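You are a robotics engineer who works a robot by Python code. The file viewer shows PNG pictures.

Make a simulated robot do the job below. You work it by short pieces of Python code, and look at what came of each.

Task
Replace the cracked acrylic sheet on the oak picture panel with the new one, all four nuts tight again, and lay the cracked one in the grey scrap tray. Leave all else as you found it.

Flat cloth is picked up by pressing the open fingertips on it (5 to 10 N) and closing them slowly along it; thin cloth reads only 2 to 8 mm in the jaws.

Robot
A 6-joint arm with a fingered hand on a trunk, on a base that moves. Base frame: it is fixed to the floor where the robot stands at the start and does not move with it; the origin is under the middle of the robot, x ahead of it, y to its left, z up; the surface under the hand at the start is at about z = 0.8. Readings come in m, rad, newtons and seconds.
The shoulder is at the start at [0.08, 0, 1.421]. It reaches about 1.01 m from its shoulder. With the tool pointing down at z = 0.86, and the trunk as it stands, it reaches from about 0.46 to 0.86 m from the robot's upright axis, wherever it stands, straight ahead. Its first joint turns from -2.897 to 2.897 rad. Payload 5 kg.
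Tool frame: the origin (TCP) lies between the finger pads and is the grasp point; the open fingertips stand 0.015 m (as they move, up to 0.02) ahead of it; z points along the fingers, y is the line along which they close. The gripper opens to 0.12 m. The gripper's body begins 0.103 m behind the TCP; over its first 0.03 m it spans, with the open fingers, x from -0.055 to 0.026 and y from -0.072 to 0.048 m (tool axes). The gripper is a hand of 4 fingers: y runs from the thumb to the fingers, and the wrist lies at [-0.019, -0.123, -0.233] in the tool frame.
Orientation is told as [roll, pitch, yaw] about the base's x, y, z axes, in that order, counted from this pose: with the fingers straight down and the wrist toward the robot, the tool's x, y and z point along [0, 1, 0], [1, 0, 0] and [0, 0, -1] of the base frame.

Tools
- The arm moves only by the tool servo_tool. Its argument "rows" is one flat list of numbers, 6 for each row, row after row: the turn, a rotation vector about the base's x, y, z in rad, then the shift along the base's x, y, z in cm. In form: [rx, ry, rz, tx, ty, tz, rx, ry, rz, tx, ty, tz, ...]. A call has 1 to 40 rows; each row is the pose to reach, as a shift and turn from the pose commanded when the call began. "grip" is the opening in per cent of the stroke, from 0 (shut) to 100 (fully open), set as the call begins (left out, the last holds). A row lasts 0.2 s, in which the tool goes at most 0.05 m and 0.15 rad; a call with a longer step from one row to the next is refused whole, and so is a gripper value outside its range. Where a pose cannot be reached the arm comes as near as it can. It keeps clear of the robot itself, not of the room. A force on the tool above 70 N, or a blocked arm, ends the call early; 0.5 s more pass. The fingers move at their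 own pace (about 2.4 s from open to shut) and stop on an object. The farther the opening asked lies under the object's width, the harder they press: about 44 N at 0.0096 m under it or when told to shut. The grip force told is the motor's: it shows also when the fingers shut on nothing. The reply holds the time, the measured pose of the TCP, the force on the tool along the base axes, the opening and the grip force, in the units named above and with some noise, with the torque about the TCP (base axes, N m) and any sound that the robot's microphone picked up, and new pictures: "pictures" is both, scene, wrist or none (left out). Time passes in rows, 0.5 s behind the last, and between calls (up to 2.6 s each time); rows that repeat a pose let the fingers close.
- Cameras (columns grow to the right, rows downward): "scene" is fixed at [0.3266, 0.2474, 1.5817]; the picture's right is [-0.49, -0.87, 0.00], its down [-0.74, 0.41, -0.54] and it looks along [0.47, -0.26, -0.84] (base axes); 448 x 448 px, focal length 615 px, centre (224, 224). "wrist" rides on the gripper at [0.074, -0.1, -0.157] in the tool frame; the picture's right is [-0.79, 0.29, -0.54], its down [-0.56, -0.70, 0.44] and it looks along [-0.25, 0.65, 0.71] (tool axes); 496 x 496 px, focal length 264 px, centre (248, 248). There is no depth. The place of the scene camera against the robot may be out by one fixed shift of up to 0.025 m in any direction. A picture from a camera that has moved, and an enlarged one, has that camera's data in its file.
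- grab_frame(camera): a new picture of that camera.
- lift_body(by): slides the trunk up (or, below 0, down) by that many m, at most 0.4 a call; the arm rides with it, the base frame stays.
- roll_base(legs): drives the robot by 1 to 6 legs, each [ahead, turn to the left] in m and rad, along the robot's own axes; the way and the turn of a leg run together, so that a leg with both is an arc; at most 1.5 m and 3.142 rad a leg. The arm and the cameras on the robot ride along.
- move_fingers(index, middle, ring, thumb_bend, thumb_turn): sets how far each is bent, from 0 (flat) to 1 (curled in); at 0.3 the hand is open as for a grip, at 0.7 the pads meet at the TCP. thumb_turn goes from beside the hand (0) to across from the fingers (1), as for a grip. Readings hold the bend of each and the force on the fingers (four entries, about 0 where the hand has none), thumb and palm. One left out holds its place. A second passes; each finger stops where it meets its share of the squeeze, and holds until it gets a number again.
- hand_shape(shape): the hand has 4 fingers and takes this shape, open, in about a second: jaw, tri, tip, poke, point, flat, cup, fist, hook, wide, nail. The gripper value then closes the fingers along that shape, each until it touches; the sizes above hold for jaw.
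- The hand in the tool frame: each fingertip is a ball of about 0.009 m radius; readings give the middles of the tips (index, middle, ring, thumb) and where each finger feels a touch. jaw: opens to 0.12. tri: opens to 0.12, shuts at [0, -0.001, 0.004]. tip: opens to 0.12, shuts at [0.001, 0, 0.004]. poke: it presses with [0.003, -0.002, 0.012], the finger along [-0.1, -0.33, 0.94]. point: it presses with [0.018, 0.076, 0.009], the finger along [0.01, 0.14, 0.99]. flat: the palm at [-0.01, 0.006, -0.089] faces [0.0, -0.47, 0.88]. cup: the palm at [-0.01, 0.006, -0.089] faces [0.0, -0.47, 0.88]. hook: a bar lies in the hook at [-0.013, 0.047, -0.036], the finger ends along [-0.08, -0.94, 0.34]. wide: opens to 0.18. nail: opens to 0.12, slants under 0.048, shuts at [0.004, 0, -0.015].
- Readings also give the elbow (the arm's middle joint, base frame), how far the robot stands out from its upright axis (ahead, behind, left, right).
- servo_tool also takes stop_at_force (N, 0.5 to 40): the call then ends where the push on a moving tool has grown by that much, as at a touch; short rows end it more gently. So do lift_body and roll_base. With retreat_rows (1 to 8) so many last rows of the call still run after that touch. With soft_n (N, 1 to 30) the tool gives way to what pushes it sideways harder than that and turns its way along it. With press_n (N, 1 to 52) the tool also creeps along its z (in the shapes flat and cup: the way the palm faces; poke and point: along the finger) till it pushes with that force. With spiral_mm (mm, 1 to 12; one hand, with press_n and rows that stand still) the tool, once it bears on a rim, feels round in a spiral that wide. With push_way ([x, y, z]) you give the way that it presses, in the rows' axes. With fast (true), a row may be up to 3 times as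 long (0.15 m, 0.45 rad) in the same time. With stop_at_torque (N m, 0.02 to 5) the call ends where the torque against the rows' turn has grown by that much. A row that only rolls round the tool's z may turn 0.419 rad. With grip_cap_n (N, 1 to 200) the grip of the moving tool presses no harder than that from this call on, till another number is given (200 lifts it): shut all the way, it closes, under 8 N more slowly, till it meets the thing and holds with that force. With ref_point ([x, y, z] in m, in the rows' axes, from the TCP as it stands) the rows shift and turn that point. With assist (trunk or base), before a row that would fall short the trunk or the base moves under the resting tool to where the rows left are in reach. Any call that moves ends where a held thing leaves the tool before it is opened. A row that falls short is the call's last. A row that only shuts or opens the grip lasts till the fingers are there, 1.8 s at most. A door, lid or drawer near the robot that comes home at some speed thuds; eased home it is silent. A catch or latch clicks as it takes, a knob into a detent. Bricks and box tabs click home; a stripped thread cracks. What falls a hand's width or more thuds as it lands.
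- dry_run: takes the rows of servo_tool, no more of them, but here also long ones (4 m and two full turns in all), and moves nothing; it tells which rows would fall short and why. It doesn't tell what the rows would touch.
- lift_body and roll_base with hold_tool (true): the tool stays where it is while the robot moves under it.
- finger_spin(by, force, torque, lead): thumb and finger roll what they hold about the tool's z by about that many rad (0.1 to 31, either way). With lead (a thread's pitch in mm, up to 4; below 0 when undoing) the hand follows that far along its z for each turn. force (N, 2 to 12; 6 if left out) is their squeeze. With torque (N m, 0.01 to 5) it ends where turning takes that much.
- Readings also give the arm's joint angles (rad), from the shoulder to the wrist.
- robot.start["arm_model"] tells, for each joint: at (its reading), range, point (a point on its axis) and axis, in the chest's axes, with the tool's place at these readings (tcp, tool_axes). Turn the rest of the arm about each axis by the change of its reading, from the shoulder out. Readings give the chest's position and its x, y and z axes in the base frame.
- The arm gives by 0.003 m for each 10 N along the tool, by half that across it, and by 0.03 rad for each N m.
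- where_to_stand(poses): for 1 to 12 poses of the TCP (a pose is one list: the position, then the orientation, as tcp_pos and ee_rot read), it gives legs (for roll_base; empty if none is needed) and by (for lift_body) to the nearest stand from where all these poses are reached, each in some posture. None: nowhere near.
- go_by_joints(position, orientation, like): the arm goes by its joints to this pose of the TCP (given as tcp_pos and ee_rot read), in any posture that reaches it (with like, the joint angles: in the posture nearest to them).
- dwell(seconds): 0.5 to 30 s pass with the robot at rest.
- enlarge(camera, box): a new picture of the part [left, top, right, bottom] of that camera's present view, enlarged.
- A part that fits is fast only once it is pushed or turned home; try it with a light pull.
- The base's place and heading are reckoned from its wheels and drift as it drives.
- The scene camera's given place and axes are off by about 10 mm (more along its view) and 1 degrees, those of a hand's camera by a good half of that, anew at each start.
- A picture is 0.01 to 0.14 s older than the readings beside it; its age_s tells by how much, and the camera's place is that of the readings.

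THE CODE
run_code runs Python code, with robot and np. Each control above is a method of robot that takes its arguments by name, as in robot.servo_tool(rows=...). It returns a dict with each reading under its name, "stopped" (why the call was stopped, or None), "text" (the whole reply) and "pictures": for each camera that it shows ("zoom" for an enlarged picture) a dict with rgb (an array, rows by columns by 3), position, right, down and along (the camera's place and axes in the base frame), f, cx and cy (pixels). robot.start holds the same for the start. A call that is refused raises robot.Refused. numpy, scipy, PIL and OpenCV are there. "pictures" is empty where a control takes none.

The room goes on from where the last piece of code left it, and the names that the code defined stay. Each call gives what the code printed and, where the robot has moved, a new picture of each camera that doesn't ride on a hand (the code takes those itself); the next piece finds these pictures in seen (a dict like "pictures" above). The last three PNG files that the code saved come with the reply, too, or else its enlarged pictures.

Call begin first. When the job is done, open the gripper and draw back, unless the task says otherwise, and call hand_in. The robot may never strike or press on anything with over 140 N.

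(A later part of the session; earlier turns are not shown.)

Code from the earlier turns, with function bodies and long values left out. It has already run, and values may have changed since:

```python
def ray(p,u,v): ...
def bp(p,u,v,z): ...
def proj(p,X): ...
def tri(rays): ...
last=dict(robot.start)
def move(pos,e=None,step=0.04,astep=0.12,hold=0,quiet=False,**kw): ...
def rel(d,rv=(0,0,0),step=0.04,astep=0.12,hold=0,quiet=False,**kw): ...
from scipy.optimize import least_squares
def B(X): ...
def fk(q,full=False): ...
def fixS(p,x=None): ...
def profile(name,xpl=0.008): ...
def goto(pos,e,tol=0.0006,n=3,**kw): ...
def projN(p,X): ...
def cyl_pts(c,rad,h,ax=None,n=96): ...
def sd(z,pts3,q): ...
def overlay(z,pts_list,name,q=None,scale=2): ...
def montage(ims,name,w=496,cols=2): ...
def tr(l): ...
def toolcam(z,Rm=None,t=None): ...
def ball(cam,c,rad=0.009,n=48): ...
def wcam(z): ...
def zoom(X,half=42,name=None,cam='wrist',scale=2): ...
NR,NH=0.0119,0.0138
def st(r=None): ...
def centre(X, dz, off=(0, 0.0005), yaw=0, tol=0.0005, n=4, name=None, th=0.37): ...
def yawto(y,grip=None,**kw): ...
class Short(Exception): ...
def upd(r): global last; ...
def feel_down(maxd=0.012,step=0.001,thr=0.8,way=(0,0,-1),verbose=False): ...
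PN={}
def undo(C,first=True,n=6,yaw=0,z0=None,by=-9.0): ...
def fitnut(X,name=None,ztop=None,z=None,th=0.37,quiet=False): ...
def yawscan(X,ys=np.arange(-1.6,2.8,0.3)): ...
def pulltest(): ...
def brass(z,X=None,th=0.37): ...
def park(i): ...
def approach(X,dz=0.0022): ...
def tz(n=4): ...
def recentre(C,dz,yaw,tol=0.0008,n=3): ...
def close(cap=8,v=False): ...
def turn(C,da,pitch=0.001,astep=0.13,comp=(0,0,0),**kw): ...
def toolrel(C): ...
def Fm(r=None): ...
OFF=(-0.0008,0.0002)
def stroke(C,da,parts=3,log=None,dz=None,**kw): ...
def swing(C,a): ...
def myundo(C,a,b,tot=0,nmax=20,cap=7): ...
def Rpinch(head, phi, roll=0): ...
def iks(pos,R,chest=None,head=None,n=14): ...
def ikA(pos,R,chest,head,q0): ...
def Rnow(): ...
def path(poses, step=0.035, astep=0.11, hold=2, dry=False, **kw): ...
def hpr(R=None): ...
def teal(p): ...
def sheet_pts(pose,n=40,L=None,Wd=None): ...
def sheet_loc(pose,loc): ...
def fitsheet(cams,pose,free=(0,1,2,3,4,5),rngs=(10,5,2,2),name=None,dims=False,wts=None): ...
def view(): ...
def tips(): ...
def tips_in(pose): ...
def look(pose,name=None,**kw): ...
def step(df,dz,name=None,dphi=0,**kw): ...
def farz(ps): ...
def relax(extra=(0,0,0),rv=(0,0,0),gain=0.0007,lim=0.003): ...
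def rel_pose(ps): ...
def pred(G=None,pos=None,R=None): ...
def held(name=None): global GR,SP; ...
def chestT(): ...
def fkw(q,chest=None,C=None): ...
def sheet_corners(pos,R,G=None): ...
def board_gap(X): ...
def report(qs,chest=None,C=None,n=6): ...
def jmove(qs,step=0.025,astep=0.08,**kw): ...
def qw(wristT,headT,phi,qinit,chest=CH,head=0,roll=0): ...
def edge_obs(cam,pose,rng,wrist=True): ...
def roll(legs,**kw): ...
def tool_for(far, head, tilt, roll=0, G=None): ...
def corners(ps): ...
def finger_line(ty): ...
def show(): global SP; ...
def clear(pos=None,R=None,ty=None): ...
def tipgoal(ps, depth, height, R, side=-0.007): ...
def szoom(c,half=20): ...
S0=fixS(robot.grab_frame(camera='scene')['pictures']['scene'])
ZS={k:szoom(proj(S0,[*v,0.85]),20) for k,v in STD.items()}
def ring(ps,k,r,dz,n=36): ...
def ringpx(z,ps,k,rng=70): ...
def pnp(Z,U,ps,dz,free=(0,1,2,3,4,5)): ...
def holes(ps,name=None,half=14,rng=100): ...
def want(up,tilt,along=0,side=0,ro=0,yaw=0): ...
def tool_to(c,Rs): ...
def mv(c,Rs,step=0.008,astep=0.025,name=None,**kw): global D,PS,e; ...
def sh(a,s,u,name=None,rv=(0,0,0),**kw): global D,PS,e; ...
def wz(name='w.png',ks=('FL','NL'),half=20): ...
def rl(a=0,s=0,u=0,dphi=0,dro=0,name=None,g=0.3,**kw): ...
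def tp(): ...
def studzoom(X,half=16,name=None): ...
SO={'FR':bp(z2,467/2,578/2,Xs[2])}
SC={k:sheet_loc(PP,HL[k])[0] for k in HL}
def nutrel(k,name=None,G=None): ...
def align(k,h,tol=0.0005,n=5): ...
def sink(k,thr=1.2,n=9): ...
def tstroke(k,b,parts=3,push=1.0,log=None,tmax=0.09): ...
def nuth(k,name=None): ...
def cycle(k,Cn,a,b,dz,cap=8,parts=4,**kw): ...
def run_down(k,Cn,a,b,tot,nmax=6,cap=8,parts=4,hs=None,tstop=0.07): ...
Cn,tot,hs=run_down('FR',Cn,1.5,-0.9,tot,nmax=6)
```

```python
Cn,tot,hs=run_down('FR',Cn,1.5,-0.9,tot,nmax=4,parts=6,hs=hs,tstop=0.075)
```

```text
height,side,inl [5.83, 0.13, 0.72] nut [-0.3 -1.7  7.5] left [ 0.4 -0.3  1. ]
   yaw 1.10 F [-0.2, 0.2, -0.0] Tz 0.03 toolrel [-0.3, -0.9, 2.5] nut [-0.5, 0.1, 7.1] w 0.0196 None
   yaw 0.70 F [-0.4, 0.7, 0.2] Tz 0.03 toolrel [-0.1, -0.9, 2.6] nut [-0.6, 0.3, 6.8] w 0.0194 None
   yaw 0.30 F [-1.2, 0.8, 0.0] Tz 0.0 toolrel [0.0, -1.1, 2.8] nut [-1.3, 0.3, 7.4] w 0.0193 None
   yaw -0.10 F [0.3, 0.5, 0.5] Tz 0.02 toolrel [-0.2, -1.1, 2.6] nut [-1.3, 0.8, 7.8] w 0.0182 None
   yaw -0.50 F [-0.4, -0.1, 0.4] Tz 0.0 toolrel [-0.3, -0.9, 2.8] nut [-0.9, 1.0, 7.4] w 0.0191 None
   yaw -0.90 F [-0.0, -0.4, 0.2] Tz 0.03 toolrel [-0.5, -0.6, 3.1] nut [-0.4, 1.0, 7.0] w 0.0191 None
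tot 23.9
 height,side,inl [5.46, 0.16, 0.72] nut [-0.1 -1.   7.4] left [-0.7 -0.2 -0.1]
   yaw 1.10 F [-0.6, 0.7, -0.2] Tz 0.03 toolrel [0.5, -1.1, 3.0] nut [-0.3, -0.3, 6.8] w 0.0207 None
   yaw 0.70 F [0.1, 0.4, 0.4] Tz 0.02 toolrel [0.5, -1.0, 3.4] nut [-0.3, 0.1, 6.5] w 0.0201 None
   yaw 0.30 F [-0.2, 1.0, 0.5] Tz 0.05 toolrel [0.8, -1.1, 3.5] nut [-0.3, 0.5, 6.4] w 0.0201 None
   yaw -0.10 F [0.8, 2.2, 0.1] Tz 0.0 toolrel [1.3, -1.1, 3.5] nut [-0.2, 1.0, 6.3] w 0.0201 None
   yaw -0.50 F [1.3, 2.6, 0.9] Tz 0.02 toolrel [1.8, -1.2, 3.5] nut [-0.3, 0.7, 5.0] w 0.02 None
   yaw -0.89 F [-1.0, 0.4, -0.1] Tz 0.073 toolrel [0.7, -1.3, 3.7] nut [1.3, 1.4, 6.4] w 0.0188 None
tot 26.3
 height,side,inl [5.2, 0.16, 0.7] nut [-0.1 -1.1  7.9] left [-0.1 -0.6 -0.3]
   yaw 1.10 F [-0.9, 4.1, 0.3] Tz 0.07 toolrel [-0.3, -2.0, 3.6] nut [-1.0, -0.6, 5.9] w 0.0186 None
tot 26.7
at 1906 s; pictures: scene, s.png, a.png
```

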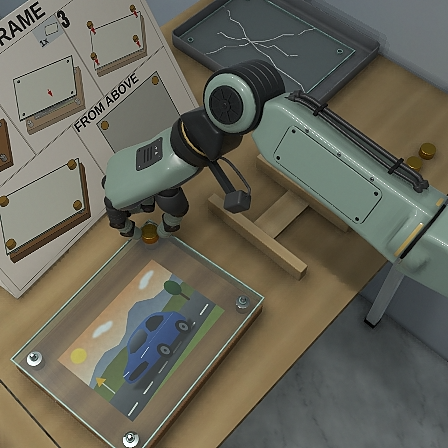

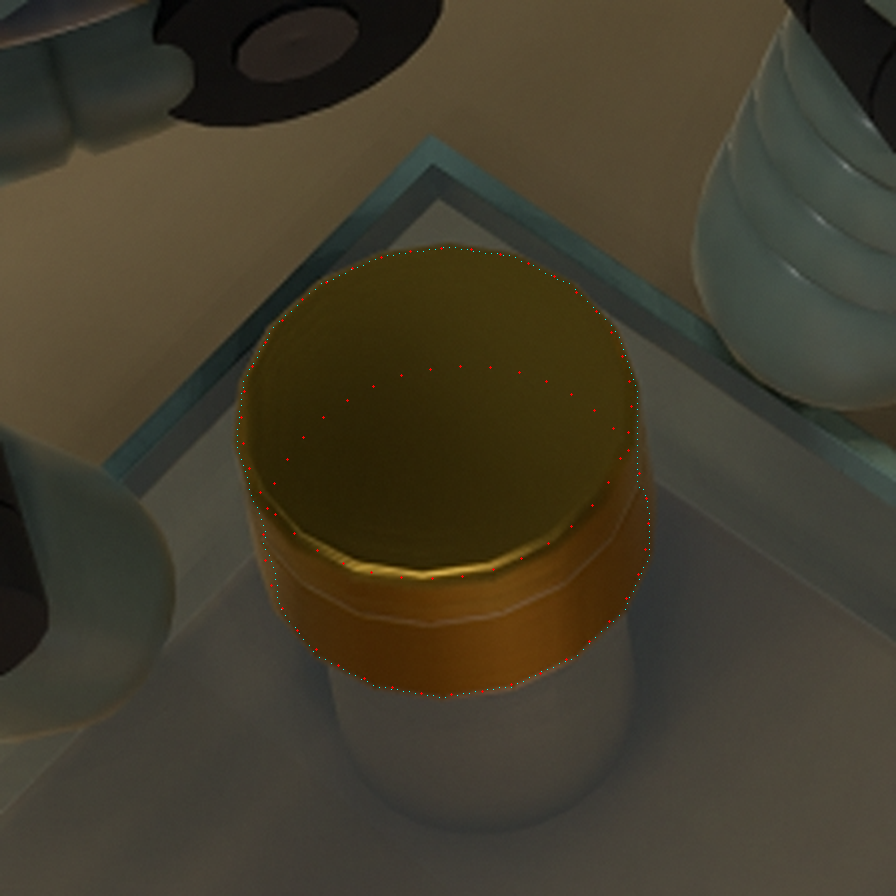

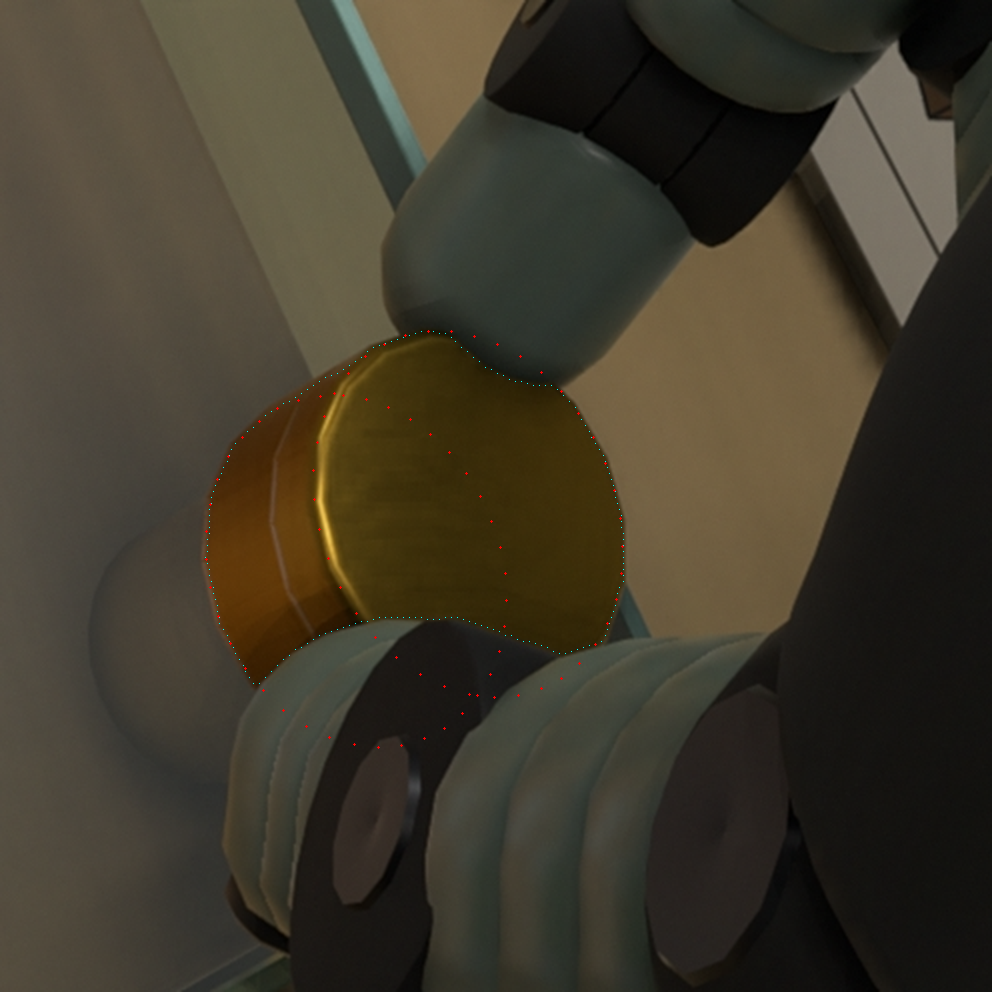

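```python
def snug(k,Cn,a,cap=14,n=6,da=-0.12,tmax=0.14,dz=0.0022):
    Cn=swing(Cn,a);Cn,im,d=recentre(Cn,dz,a,tol=0.0006,n=4)
    print(' height',[float(x) for x in nuth(k,'s0.png')],'left',(d*1000).round(1))
    close(8);close(cap,v=True);C=Cn.copy();out=[]
    for j in range(n):
        f=Fm();c=np.r_[np.clip(0.0003*f[:2],-0.001,0.001),np.clip(0.0003*(f[2]-0.5),-0.0005,0.0007)]
        turn(C,da,comp=c,astep=0.06);tq=tz(4);C2,im=fitnut(Cn,quiet=True)
        print('   yaw %.2f'%last['ee_rot'][2],'F',Fm().round(1).tolist(),'Tz',tq,'toolrel',toolrel(C2).tolist(),'w',last['width'],last['finger forces'][0],last['finger forces'][4],last['stopped']);out.append(tq)
        if tq>tmax or np.linalg.norm(Fm()[:2])>3.8 or last['width']<0.013: break
    im.save('a.png')
    Cn=swing(Cn,a);print(' height',[float(x) for x in nuth(k,'s.png')])
    return Cn,out
Cn,out=snug('FR',Cn,1.4)
```

```text
height [5.2, 0.23, 0.71] left [-0.  -0.6 -0.5]
 closed w 0.0214 F [-0.17  0.68 -0.06] ff 12.5 12.0 [0.0011, 0.0171, 0.0053] [-0.0001, -0.0205, 0.0031]
   yaw 1.28 F [-1.5, 2.4, -0.1] Tz 0.08 toolrel [-0.1, -0.9, 3.0] w 0.0208 14.2 12.1 None
   yaw 1.17 F [-0.6, 0.2, 0.3] Tz 0.12 toolrel [-0.5, -1.3, 3.0] w 0.0208 13.6 12.7 None
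   yaw 1.04 F [-2.9, 2.1, 1.2] Tz 0.103 toolrel [-1.8, -1.1, 3.5] w 0.0193 13.3 11.7 None
   yaw 0.92 F [-3.0, 2.3, 0.9] Tz 0.107 toolrel [-2.6, -1.0, 3.7] w 0.0193 13.8 12.3 None
   yaw 0.80 F [-2.6, 3.5, 0.3] Tz 0.042 toolrel [-3.5, -0.4, 3.7] w 0.0193 12.4 11.0 None
 height [5.24, 0.22, 0.7]
at 1938 s; pictures: scene, s0.png, a.png, s.png
```

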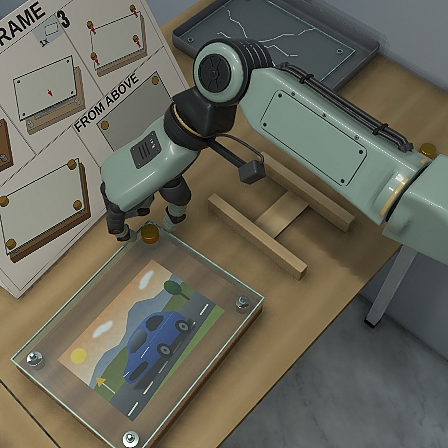

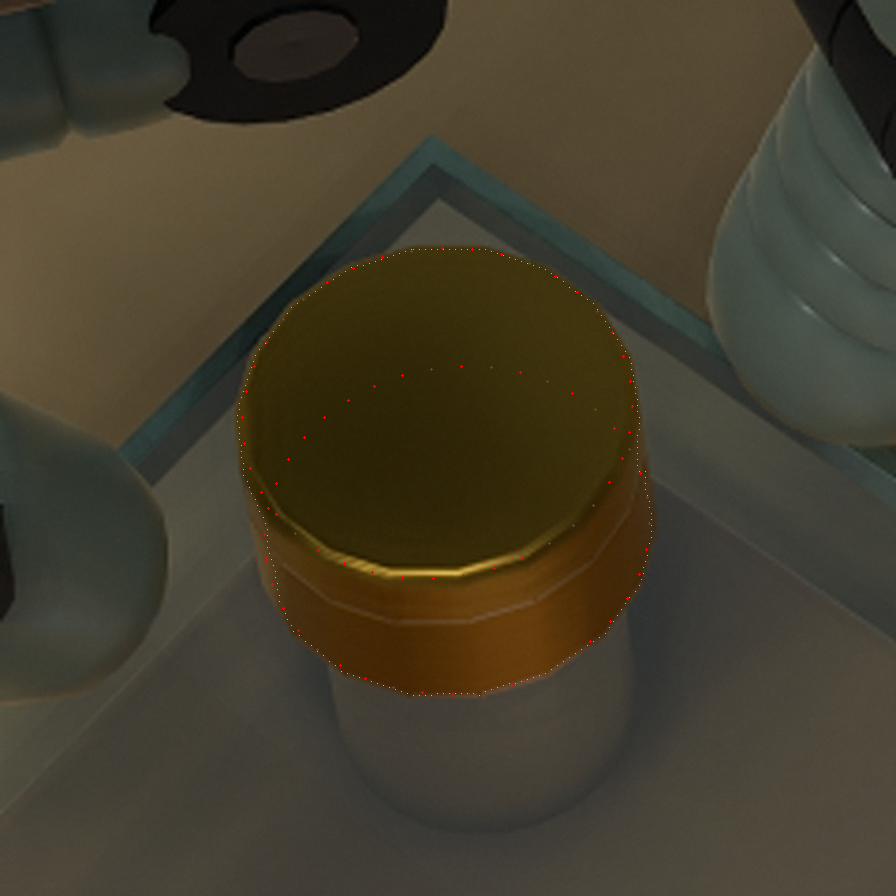

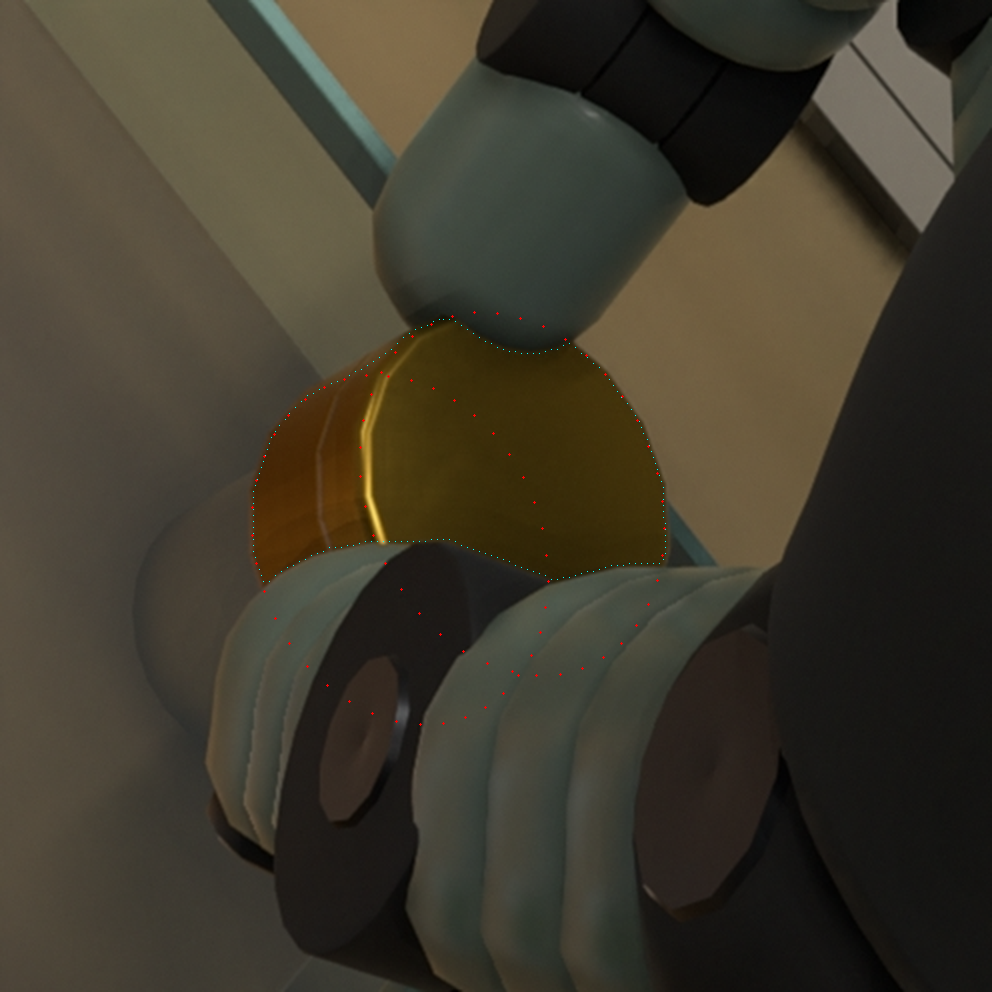

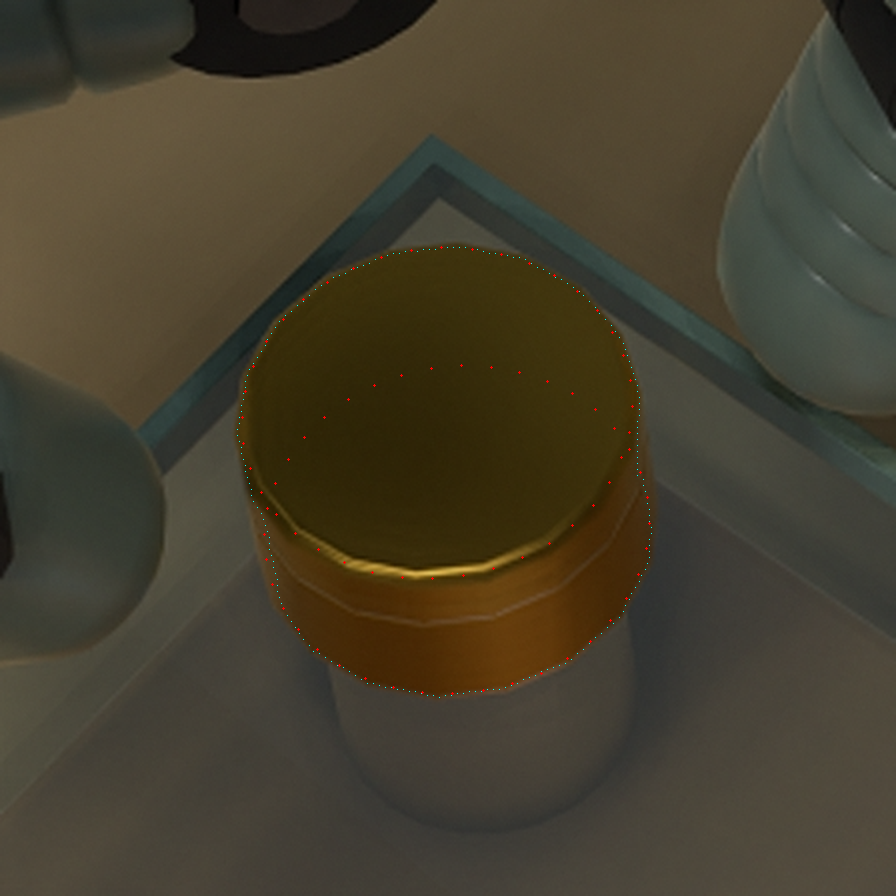

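```python
def facet(z,Xt,th=0.37):
    q=brass(z,Xt-[0,0,0.005],th);P=np.array([bp(z,u,v,Xt[2]-0.0007) for u,v in q])[:,:2]
    v=(Xt-z['position'])[:2];v/=np.linalg.norm(v);c=Xt[:2].copy()
    for it in range(3):
        d=P-c;a=np.arctan2(d[:,1],d[:,0]);r=np.hypot(*d.T);m=(d@v/r>0.25)&(abs(r-0.012)<(0.0015 if it==0 else 0.0006))
        A=np.c_[np.ones(m.sum()),np.cos(a[m]),np.sin(a[m]),np.cos(16*a[m]),np.sin(16*a[m])];w=np.linalg.lstsq(A,r[m],rcond=None)[0];c=c+w[1:3]
    return round(float(np.arctan2(w[4],w[3])/16%(np.pi/8)),3),round(float(np.hypot(w[3],w[4])*1000),3),int(m.sum())
def nuta(k):
    X=SC[k]+[0,0,0.0055];return facet(szoom(proj(S0,X-[0,0,0.003]),16),X)
print(nuta('FR'),nuta('FR'))
Cn,out=snug('FR',Cn,1.5,cap=20,n=4,da=-0.09,tmax=0.16,dz=0.0015)
print(nuta('FR'),nuta('FR'))
```

```text
(0.251, 0.009, 273) (0.219, 0.008, 273)
 height [5.21, 0.23, 0.72] left [ 0.2 -0.2  0.3]
 closed w 0.0189 F [0.47 2.92 2.76] ff 24.2 17.5 [0.0021, 0.0182, 0.0051] [0.0001, -0.0187, 0.0037]
   yaw 1.42 F [-1.2, 1.8, 2.7] Tz 0.13 toolrel [0.2, -1.5, 1.6] w 0.018 23.9 19.4 None
   yaw 1.33 F [-3.3, 1.0, 1.1] Tz 0.135 toolrel [-0.9, -1.2, 2.0] w 0.0178 22.0 18.5 None
   yaw 1.24 F [-2.7, 0.6, 1.1] Tz 0.155 toolrel [-1.9, -1.3, 2.1] w 0.0177 22.2 19.5 None
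   yaw 1.15 F [-5.3, 2.6, 1.1] Tz 0.06 toolrel [-4.4, -1.3, 2.4] w 0.0172 21.0 18.6 None
 height [5.28, 0.25, 0.7]
(0.213, 0.009, 274) (0.213, 0.005, 274)
at 1965 s; pictures: scene, s0.png, a.png, s.png
```

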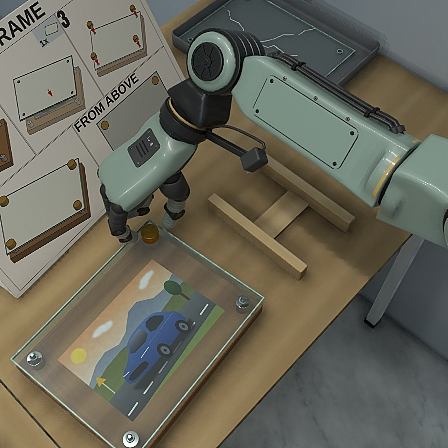

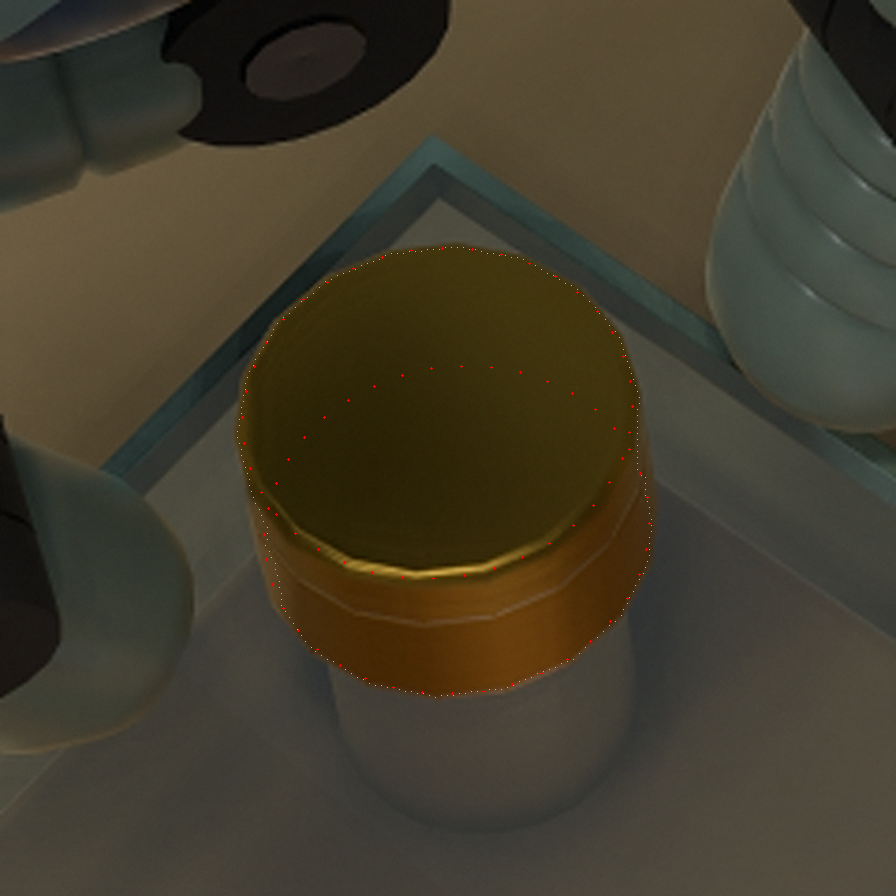

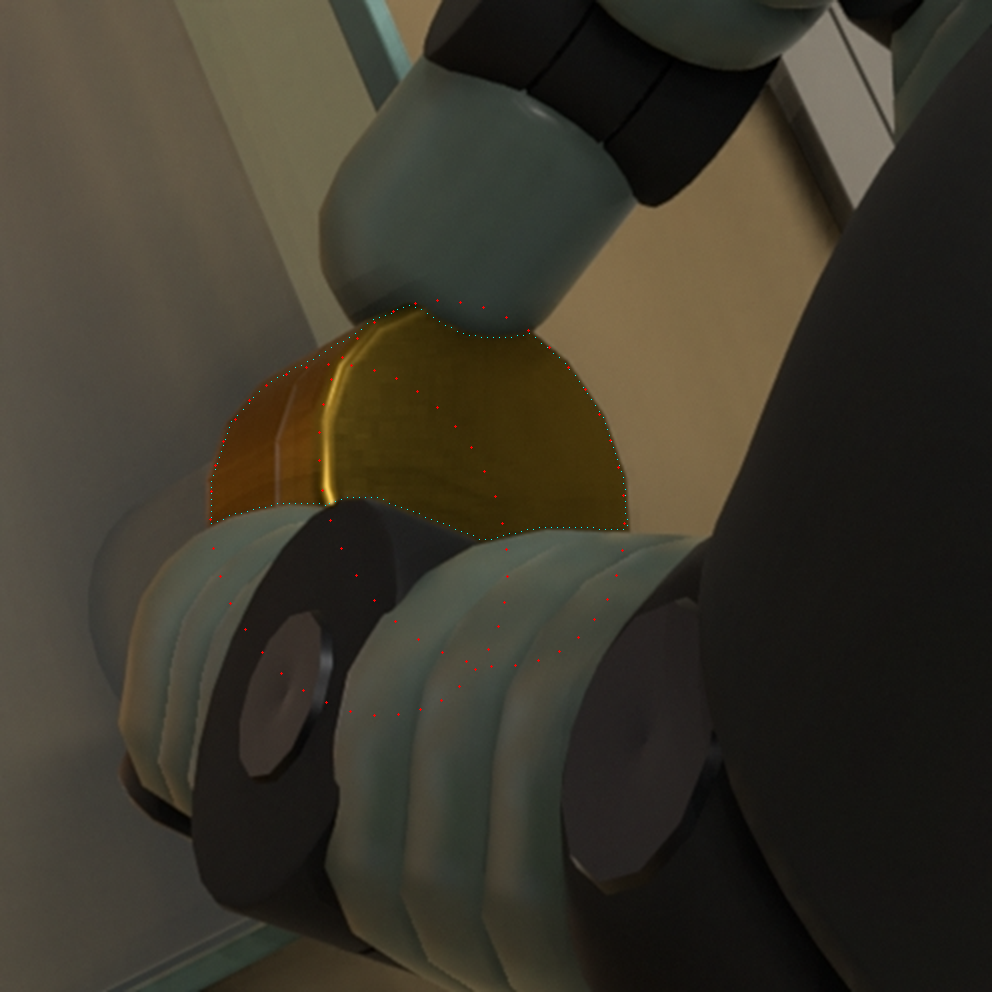

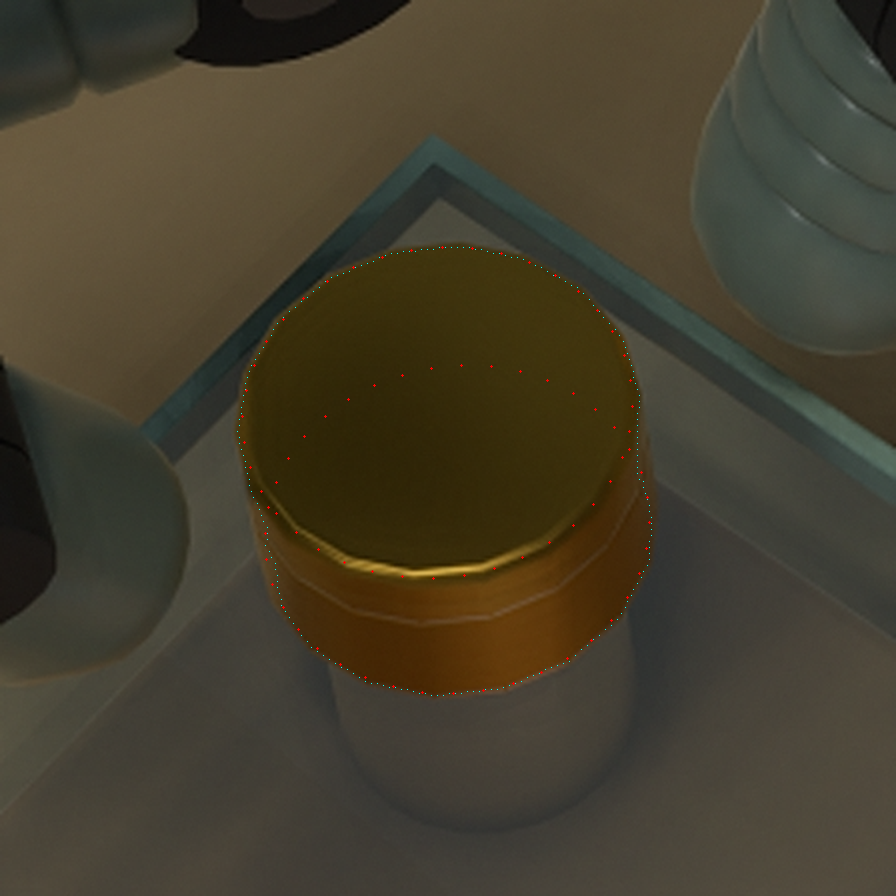

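```python
def facet(z,Xt,th=0.37,N=20):
    q=brass(z,Xt-[0,0,0.005],th);P=np.array([bp(z,u,v,Xt[2]-0.0007) for u,v in q])[:,:2]
    v=(Xt-z['position'])[:2];v/=np.linalg.norm(v);c=Xt[:2].copy()
    for it in range(3):
        d=P-c;a=np.arctan2(d[:,1],d[:,0]);r=np.hypot(*d.T);m=(d@v/r>0.25)&(abs(r-0.012)<(0.002 if it==0 else 0.0008))
        A=np.c_[np.ones(m.sum()),np.cos(a[m]),np.sin(a[m]),np.cos(N*a[m]),np.sin(N*a[m])];w=np.linalg.lstsq(A,r[m],rcond=None)[0];c=c+w[1:3]
    return round(float(np.arctan2(w[4],w[3])/N%(2*np.pi/N)),3),round(float(np.hypot(w[3],w[4])*1000),3),int(m.sum())
X=SC['FR']+[0,0,0.0055];z=szoom(proj(S0,X-[0,0,0.003]),16);print([(N,facet(z,X,N=N)) for N in (14,16,18,20,22,24)])
rel([0,0,0.05],step=0.01,quiet=True);yawto(0)
def fetch(X):
    move([0.68,-0.08,0.915],[0,0,0],step=0.03,quiet=True)
    goto([X[0],X[1],0.90],[0,0,0],n=0,step=0.03,grip=31)
    goto([X[0],X[1],0.855],[0,0,0],n=0,step=0.02)
    C,im=fitnut([X[0],X[1],0.8145],'a.png');assert np.linalg.norm(C-[X[0],X[1],0.8145])<0.008
    C=centre(C,0.02,off=OFF,tol=0.001);C=centre(C,0.007,off=OFF,tol=0.0007);C=centre(C,0.0018,off=OFF,name='a.png')
    close(8,v=True);rel([0,0,0.02],step=0.005,hold=2,quiet=True);rel([0,0,0.075],step=0.015,hold=2,quiet=True);st()
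    C2,im=fitnut(np.array(last['tcp_pos'])-[0.0015,0,0.003],'b.png');print(toolrel(C2))
fetch(PN[2]+[-0.0045,-0.007,0])
```

```text
[(14, (0.443, 0.004, 274)), (16, (0.231, 0.003, 274)), (18, (0.135, 0.07, 274)), (20, (0.082, 0.03, 274)), (22, (0.191, 0.01, 274)), (24, (0.007, 0.007, 274))]
{'t': 1973.2, 'stopped': None, 'tcp_pos': [0.6592, -0.3103, 0.9024], 'ee_rot': [-0.002, 0.001, -0.001], 'ft_force': [-0.4, -0.7, 0.3], 'wrist_torque': [0.0, -0.01, 0.01], 'width': 0.0343, 'grip_force': 0.1}
{'t': 1974.1, 'stopped': None, 'tcp_pos': [0.6561, -0.3089, 0.8534], 'ee_rot': [-0.002, 0.001, -0.001], 'ft_force': [-0.2, -0.9, 0.1], 'wrist_torque': [0.01, -0.01, -0.03], 'width': 0.0343, 'grip_force': 0.0}
nut [ 0.6573 -0.3063  0.8146] rel tcp mm [  1.2   2.6 -38.8] inl 0.84
nut [ 0.6574 -0.3063  0.8145] rel tcp mm [  1.3   2.6 -38.9] inl 0.82
nut [ 0.6582 -0.306   0.8149] rel tcp mm [ -0.8   1.2 -18.9] inl 0.79
nut [ 0.6575 -0.3068  0.8145] rel tcp mm [ -1.3   0.3 -19.9] inl 0.73
t 1976.5 tcp [0.6588, -0.3071, 0.8344] [-0.004, 0.001, -0.001] F [0.09, -0.31, -0.23] T [0.0, -0.02, -0.02] w 0.0343 g 0.1 ff [0.1, 0.0, 0.0, 0.0, 0.0, 0.0] tips [0.0014, 0.0268, 0.0046] [0.0002, -0.0292, 0.0043] stopped None
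    stops so far : 2
nut [ 0.6576 -0.3069  0.8144] rel tcp mm [ -1.2   0.2 -20. ] inl 0.74
nut [ 0.658  -0.3065  0.8149] rel tcp mm [ 0.2 -1.7 -7.4] inl 0.46
nut [ 0.6576 -0.3055  0.8147] rel tcp mm [-2.   0.6 -7.4] inl 0.77
nut [ 0.6569 -0.306   0.8147] rel tcp mm [-1.1  0.2 -7.1] inl 0.78
t 1979.6 tcp [0.658, -0.3062, 0.8218] [-0.004, 0.001, -0.001] F [-0.1, -0.06, -0.29] T [0.0, 0.01, 0.04] w 0.0343 g 0.1 ff [0.0, 0.0, 0.1, 0.0, 0.0, 0.0] tips [0.0014, 0.0268, 0.0046] [0.0002, -0.0292, 0.0043] stopped None
    stops so far : 2
nut [ 0.6569 -0.3061  0.8145] rel tcp mm [-1.1  0.1 -7.3] inl 0.76
nut [ 0.6586 -0.3053  0.8157] rel tcp mm [ 0.   0.6 -1.7] inl 0.45
nut [ 0.6578 -0.3074  0.8153] rel tcp mm [-1.2  0.1 -1.8] inl 0.44
t 1981.6 tcp [0.659, -0.3075, 0.8171] [-0.004, 0.001, -0.001] F [0.35, 0.02, -0.36] T [0.01, -0.05, 0.0] w 0.0343 g 0.1 ff [0.0, 0.1, 0.0, 0.0, 0.1, 0.0] tips [0.0014, 0.0268, 0.0046] [0.0002, -0.0292, 0.0043] stopped None
    stops so far : 2
 closed w 0.022 F [ 0.21 -0.01  0.09] ff 6.9 6.9 [0.0004, 0.019, 0.0041] [-0.0002, -0.0205, 0.0028]
t 1987.3 tcp [0.6607, -0.3076, 0.9125] [-0.004, 0.001, -0.001] F [-0.05, 0.15, -0.21] T [-0.03, 0.01, -0.01] w 0.022 g 8.6 ff [6.8, 0.0, 0.0, 0.0, 6.9, 0.0] tips [0.0004, 0.019, 0.0041] [-0.0002, -0.0205, 0.0028] stopped None
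    touch : [[0.0003, 0.0131, 0.0041], None, None, [-0.0006, -0.0115, 0.0035]]
    stops so far : 2
nut [ 0.6599 -0.3083  0.9102] rel tcp mm [-0.8 -0.7 -2.3] inl 0.54
[-0.7 -0.8  2.3]
at 1987 s; pictures: scene, a.png, b.png
```

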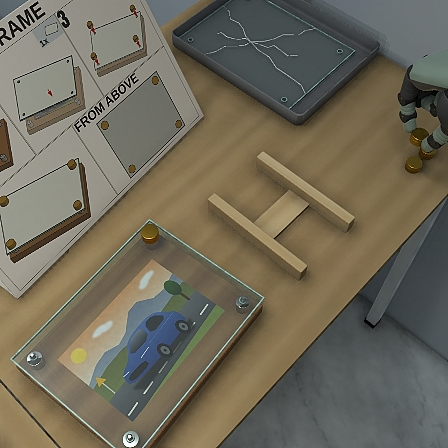

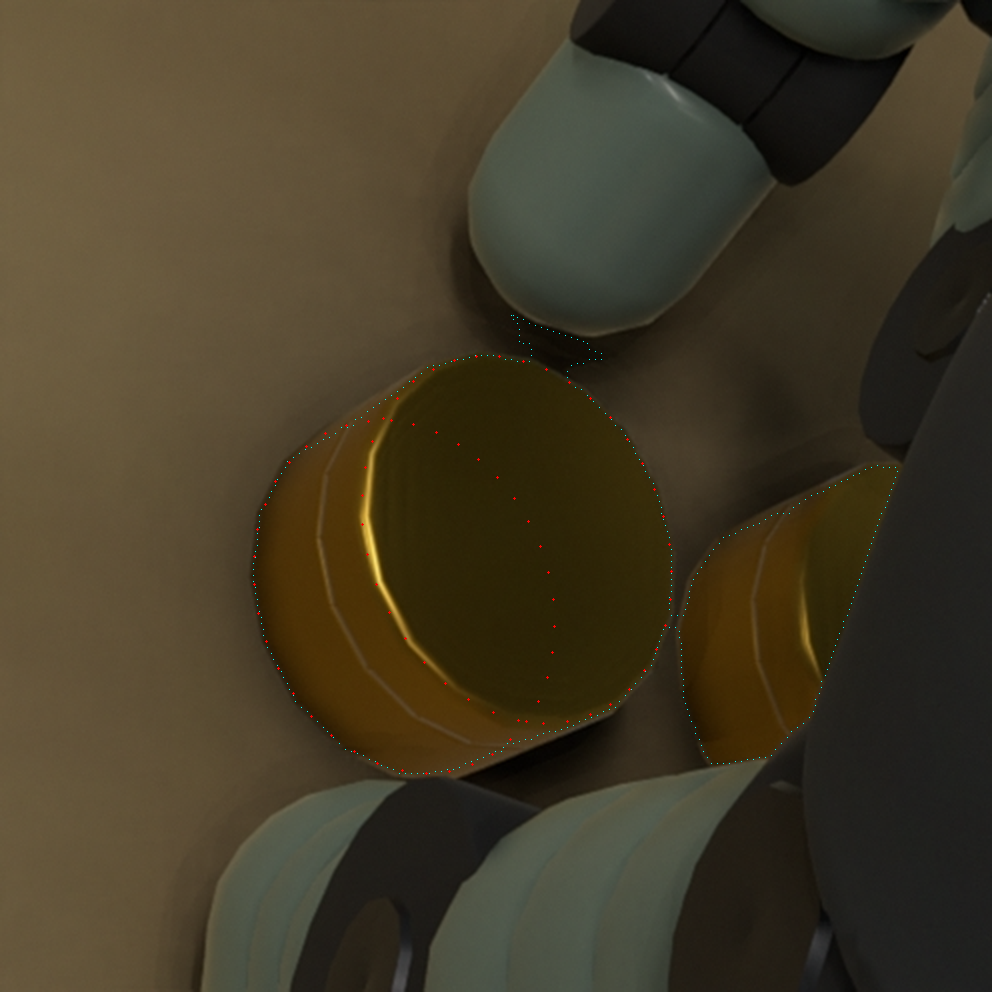

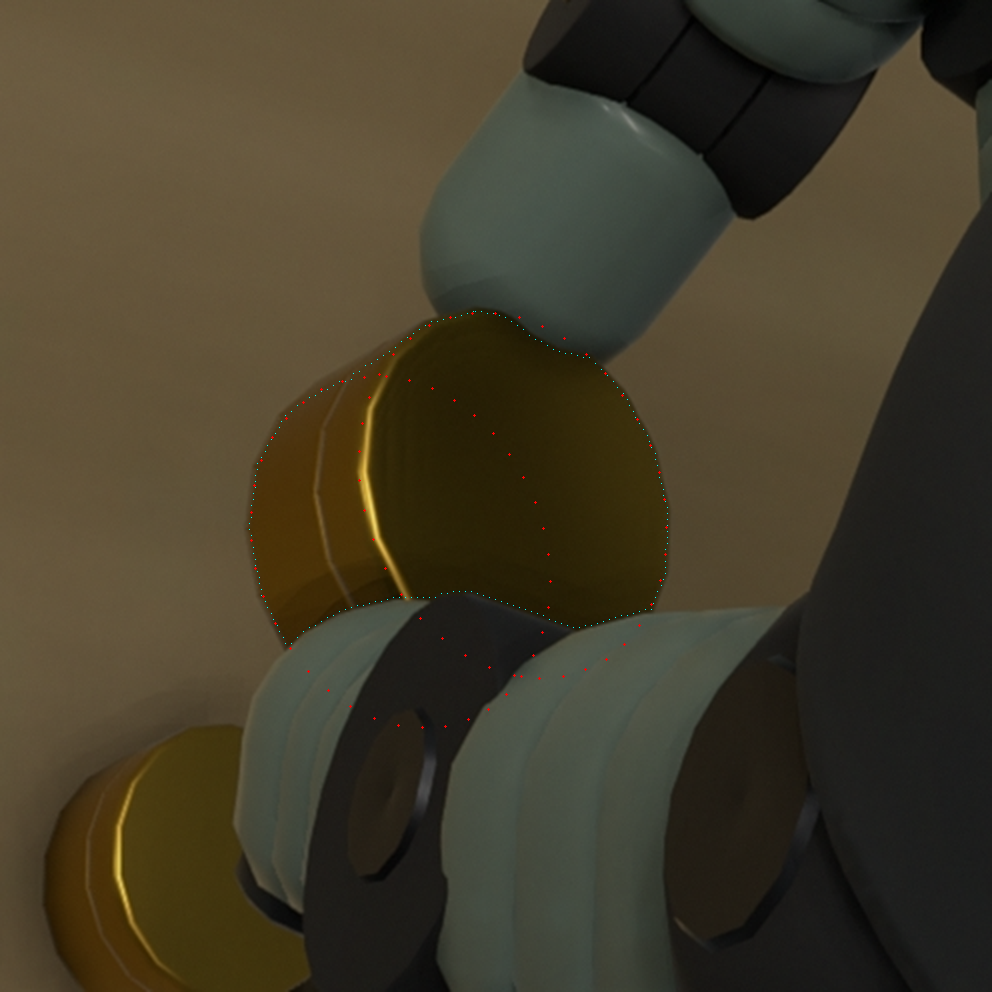

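```python
facet.__defaults__=(0.37,18)
print('FR facet',nuta('FR'))
dS=SC['FR']-SO['FR'];print(dS)
def over(k,a):
    X=SC[k]-dS
    move([0.66,-0.08,0.915],[0,0,0],step=0.025,quiet=True)
    move([X[0],X[1],0.91],[0,0,0],step=0.025,hold=1,quiet=True)
    goto([X[0],X[1],0.897],[0,0,0],n=1,step=0.025)
    z1=zoom(X,18);yawto(a);st();z2=zoom(X,18)
    ims=[]
    for z in (z1,z2):
        aa=np.linspace(0,2*np.pi,24,endpoint=False);c=np.c_[np.cos(aa),np.sin(aa),0*aa]
        ims.append(overlay(z,[X+c[::2]*0.0021],None,scale=1))
    montage(ims,'a.png')
    return z1,z2
z1,z2=over('NL',1.9)
```

```text
FR facet (0.135, 0.068, 273)
[ 0.004   0.0065 -0.0019]
{'t': 1995.5, 'stopped': None, 'tcp_pos': [0.4984, 0.2267, 0.8975], 'ee_rot': [-0.002, -0.002, 0.003], 'ft_force': [0.1, 0.0, -1.1], 'wrist_torque': [0.0, 0.04, 0.02], 'width': 0.0205, 'grip_force': 7.8}
t 1998.9 tcp [0.497, 0.2265, 0.8981] [0.003, -0.006, 1.899] F [0.09, -0.07, -0.88] T [0.01, 0.0, 0.0] w 0.0197 g 8.5 ff [6.6, 0.1, 0.0, 0.0, 6.8, 0.0] tips [0.0014, 0.0192, 0.0049] [-0.0004, -0.0196, 0.0027] stopped None
    touch : [[0.0002, 0.0131, 0.0046], None, None, [-0.0011, -0.012, 0.0036]]
    stops so far : 2
at 1999 s; pictures: scene, a.png
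```

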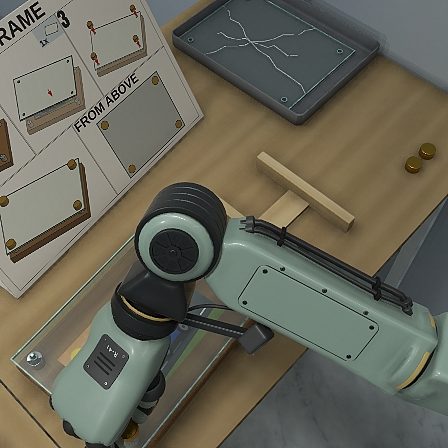

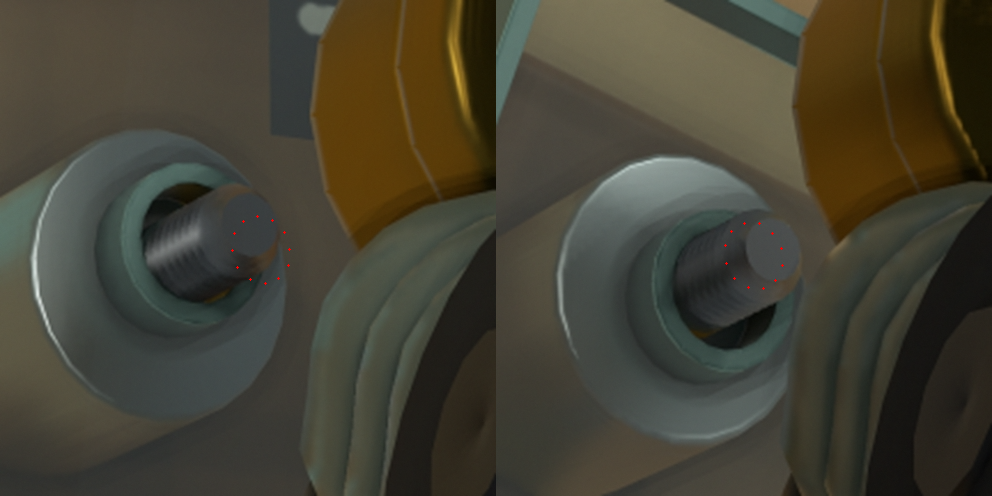

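```python
def studfix(k,u1,u2):
    Xs,res=tri([ray(z1,*u1),ray(z2,*u2)]);SO[k]=bp(z2,*u2,Xs[2]);print(Xs,res,SO[k],'scene-odom',SC[k]-SO[k])
studfix('NL',(247,225),(276,249))
X=nutrel('NL','b.png')
Cw,_=fitnut(np.array(last['tcp_pos'])+Rnow()@[-0.0003,-0.0014,0.003])
rel(SO['NL']+[0,0,0.019]-Cw,step=0.005,hold=3,quiet=True)
X=nutrel('NL','a.png')
```

```text
[0.4992 0.228  0.853 ] [0.00018467892491282832, 0.00018467892491273114] [0.499  0.2279 0.853 ] scene-odom [ 0.0034  0.0051 -0.0018]
nut top - stud top mm: wrist [-0.9 -1.3 41.6] scene [-1.2 -1.2 41.6] both [-1.  -1.2 41.4] res 0.15 inl 0.44 0.22 toolrel [-1.  -0.1  3.7] F [ 0.09 -0.07 -0.88]
nut [0.4981 0.2266 0.8946] rel tcp mm [ 1.1  0.1 -3.5] inl 0.44
nut top - stud top mm: wrist [ 1.9  1.  19. ] scene [-0.1  0.6 19. ] both [ 0.9  0.7 19.2] res 0.98 inl 0.34 0.19 toolrel [-0.  -0.   3.5] F [-0.13  0.05 -0.76]
at 2001 s; pictures: scene, b.png, a.png
```

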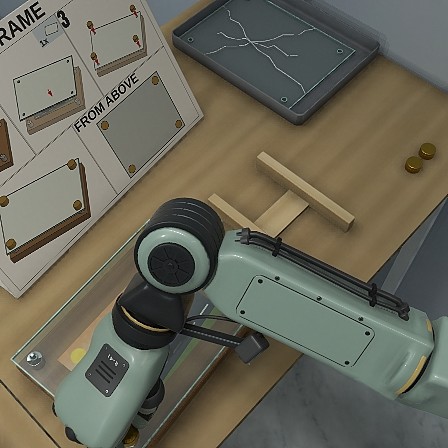

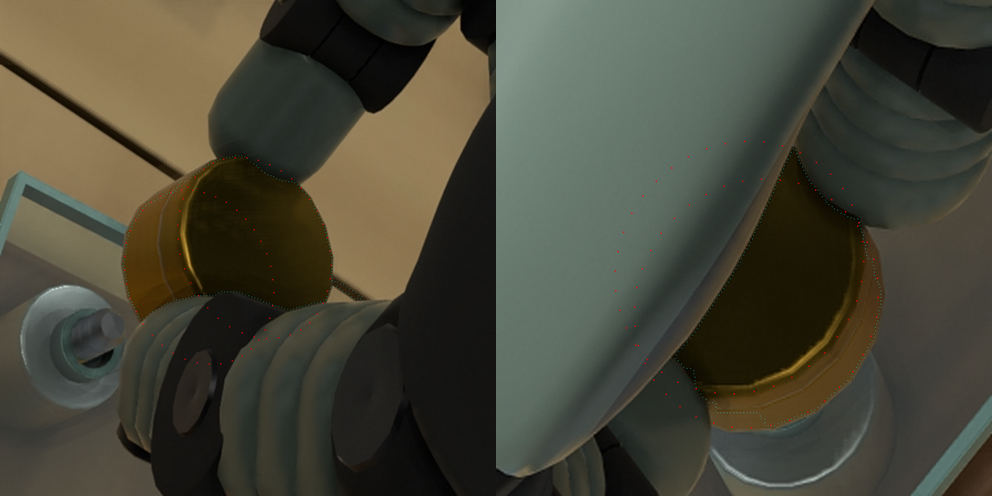

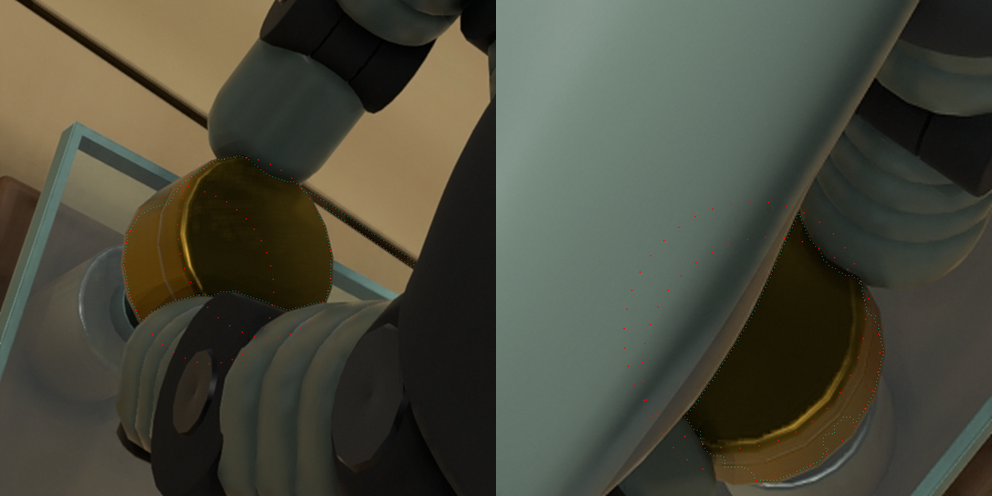

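```python
yawto(1.6)
G=np.array(last['tcp_pos'])+Rnow()@[-0.0003,-0.0010,0.003]
z=zoom(G);zz=szoom(proj(S0,G+SC['NL']-SO['NL']-[0,0,0.008]),22);ims=[]
for th in (0.37,0.42,0.46,0.5):
    C,im=fitnut(G,z=z,th=th,quiet=True);print(th,toolrel(C),fitnut.inl.round(2),((C-SO['NL'])*1000).round(1),end='  ')
    Cs,im2=fitnut(C+SC['NL']-SO['NL'],z=zz,th=th,quiet=True,ztop=C[2]+SC['NL'][2]-SO['NL'][2]);print(((Cs-SC['NL'])*1000).round(1),fitnut.inl.round(2))
    if th in (0.42,0.46): ims+=[im,im2]
montage(ims,'a.png')
```

```text
0.37 [-1.4  0.2  4.2] 0.43 [ 2.8  0.6 18.2]  [ 0.7 -0.2 18.2] 0.21
0.42 [-1.2 -0.1  3.7] 0.45 [ 2.5  0.3 18.7]  [ 0.4 -0.2 18.7] 0.31
0.46 [-0.9 -0.3  3.3] 0.46 [ 2.3  0.1 19.2]  [ 0.2 -0.2 19.2] 0.31
0.5 [-0.8 -0.6  2.9] 0.47 [ 2.1 -0.2 19.5]  [ 0.1 -0.2 19.5] 0.31
at 2002 s; pictures: scene, a.png
```

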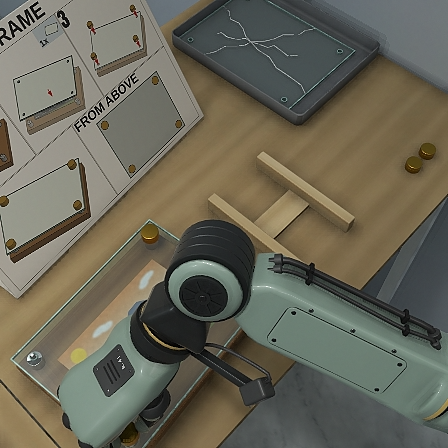

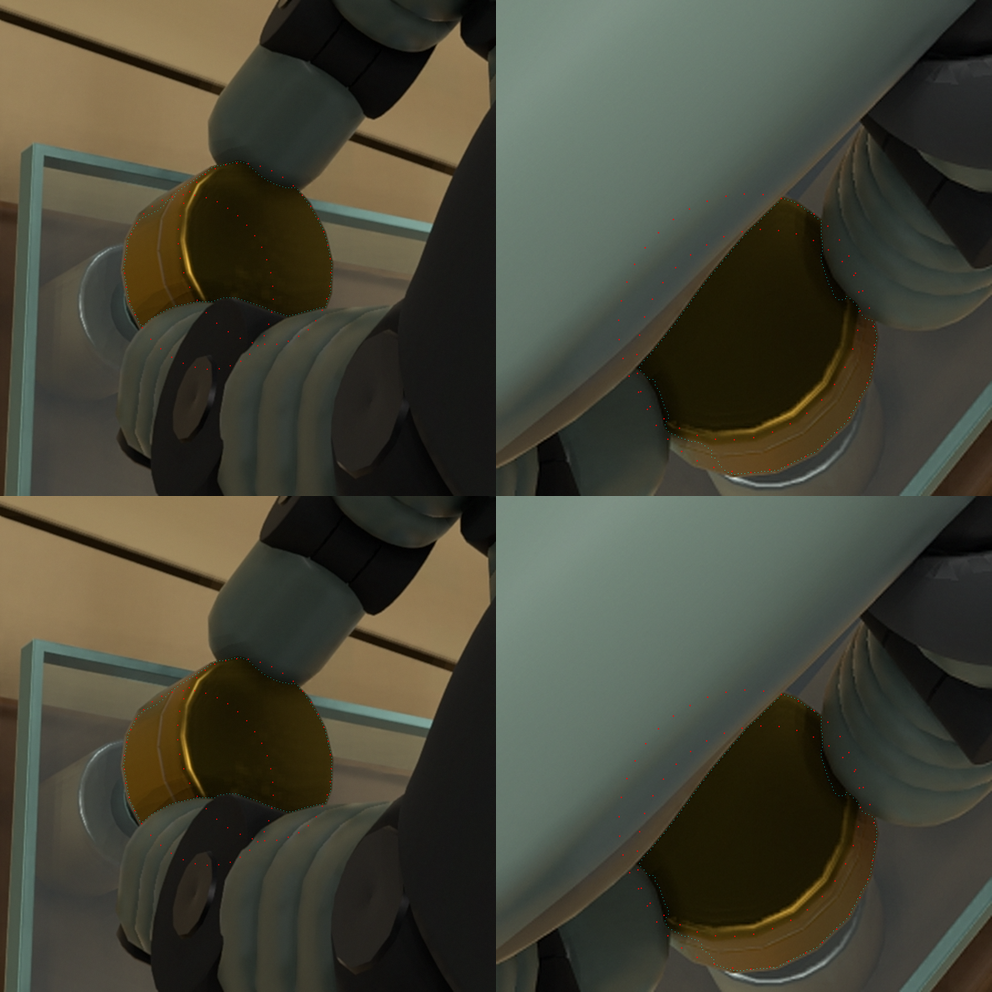

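```python
fitnut.__defaults__=(None,None,None,0.44,False)
aa=np.linspace(0,2*np.pi,48,endpoint=False);cc_=np.c_[np.cos(aa),np.sin(aa),0*aa]
print([upd(robot.dwell(seconds=0.5))['tcp_pos'] for i in range(4)])
z=zoom(SO['NL'],30);zz=szoom(proj(S0,SC['NL']),20)
montage([overlay(z,[SO['NL']+cc_*0.01-[0,0,0.012]],None),overlay(zz,[SC['NL']+cc_*0.01-[0,0,0.012]],None),overlay(z2,[SO['NL']+cc_*0.01-[0,0,0.012]],None),overlay(ZS['NL'],[SC['NL']+cc_*0.01-[0,0,0.012]],None)],'b.png')
X=nutrel('NL')
```

```text
[[0.5003, 0.2281, 0.8755], [0.5003, 0.2281, 0.8755], [0.5003, 0.2281, 0.8755], [0.5003, 0.2281, 0.8755]]
nut top - stud top mm: wrist [ 2.3 -0.1 19.1] scene [ 0.3 -0.4 19.1] both [ 0.9 -0.6 20.1] res 0.9 inl 0.46 0.3 toolrel [ 0.4 -0.8  2.4] F [ 0.16  0.21 -0.87]
at 2004 s; pictures: scene, b.png
```

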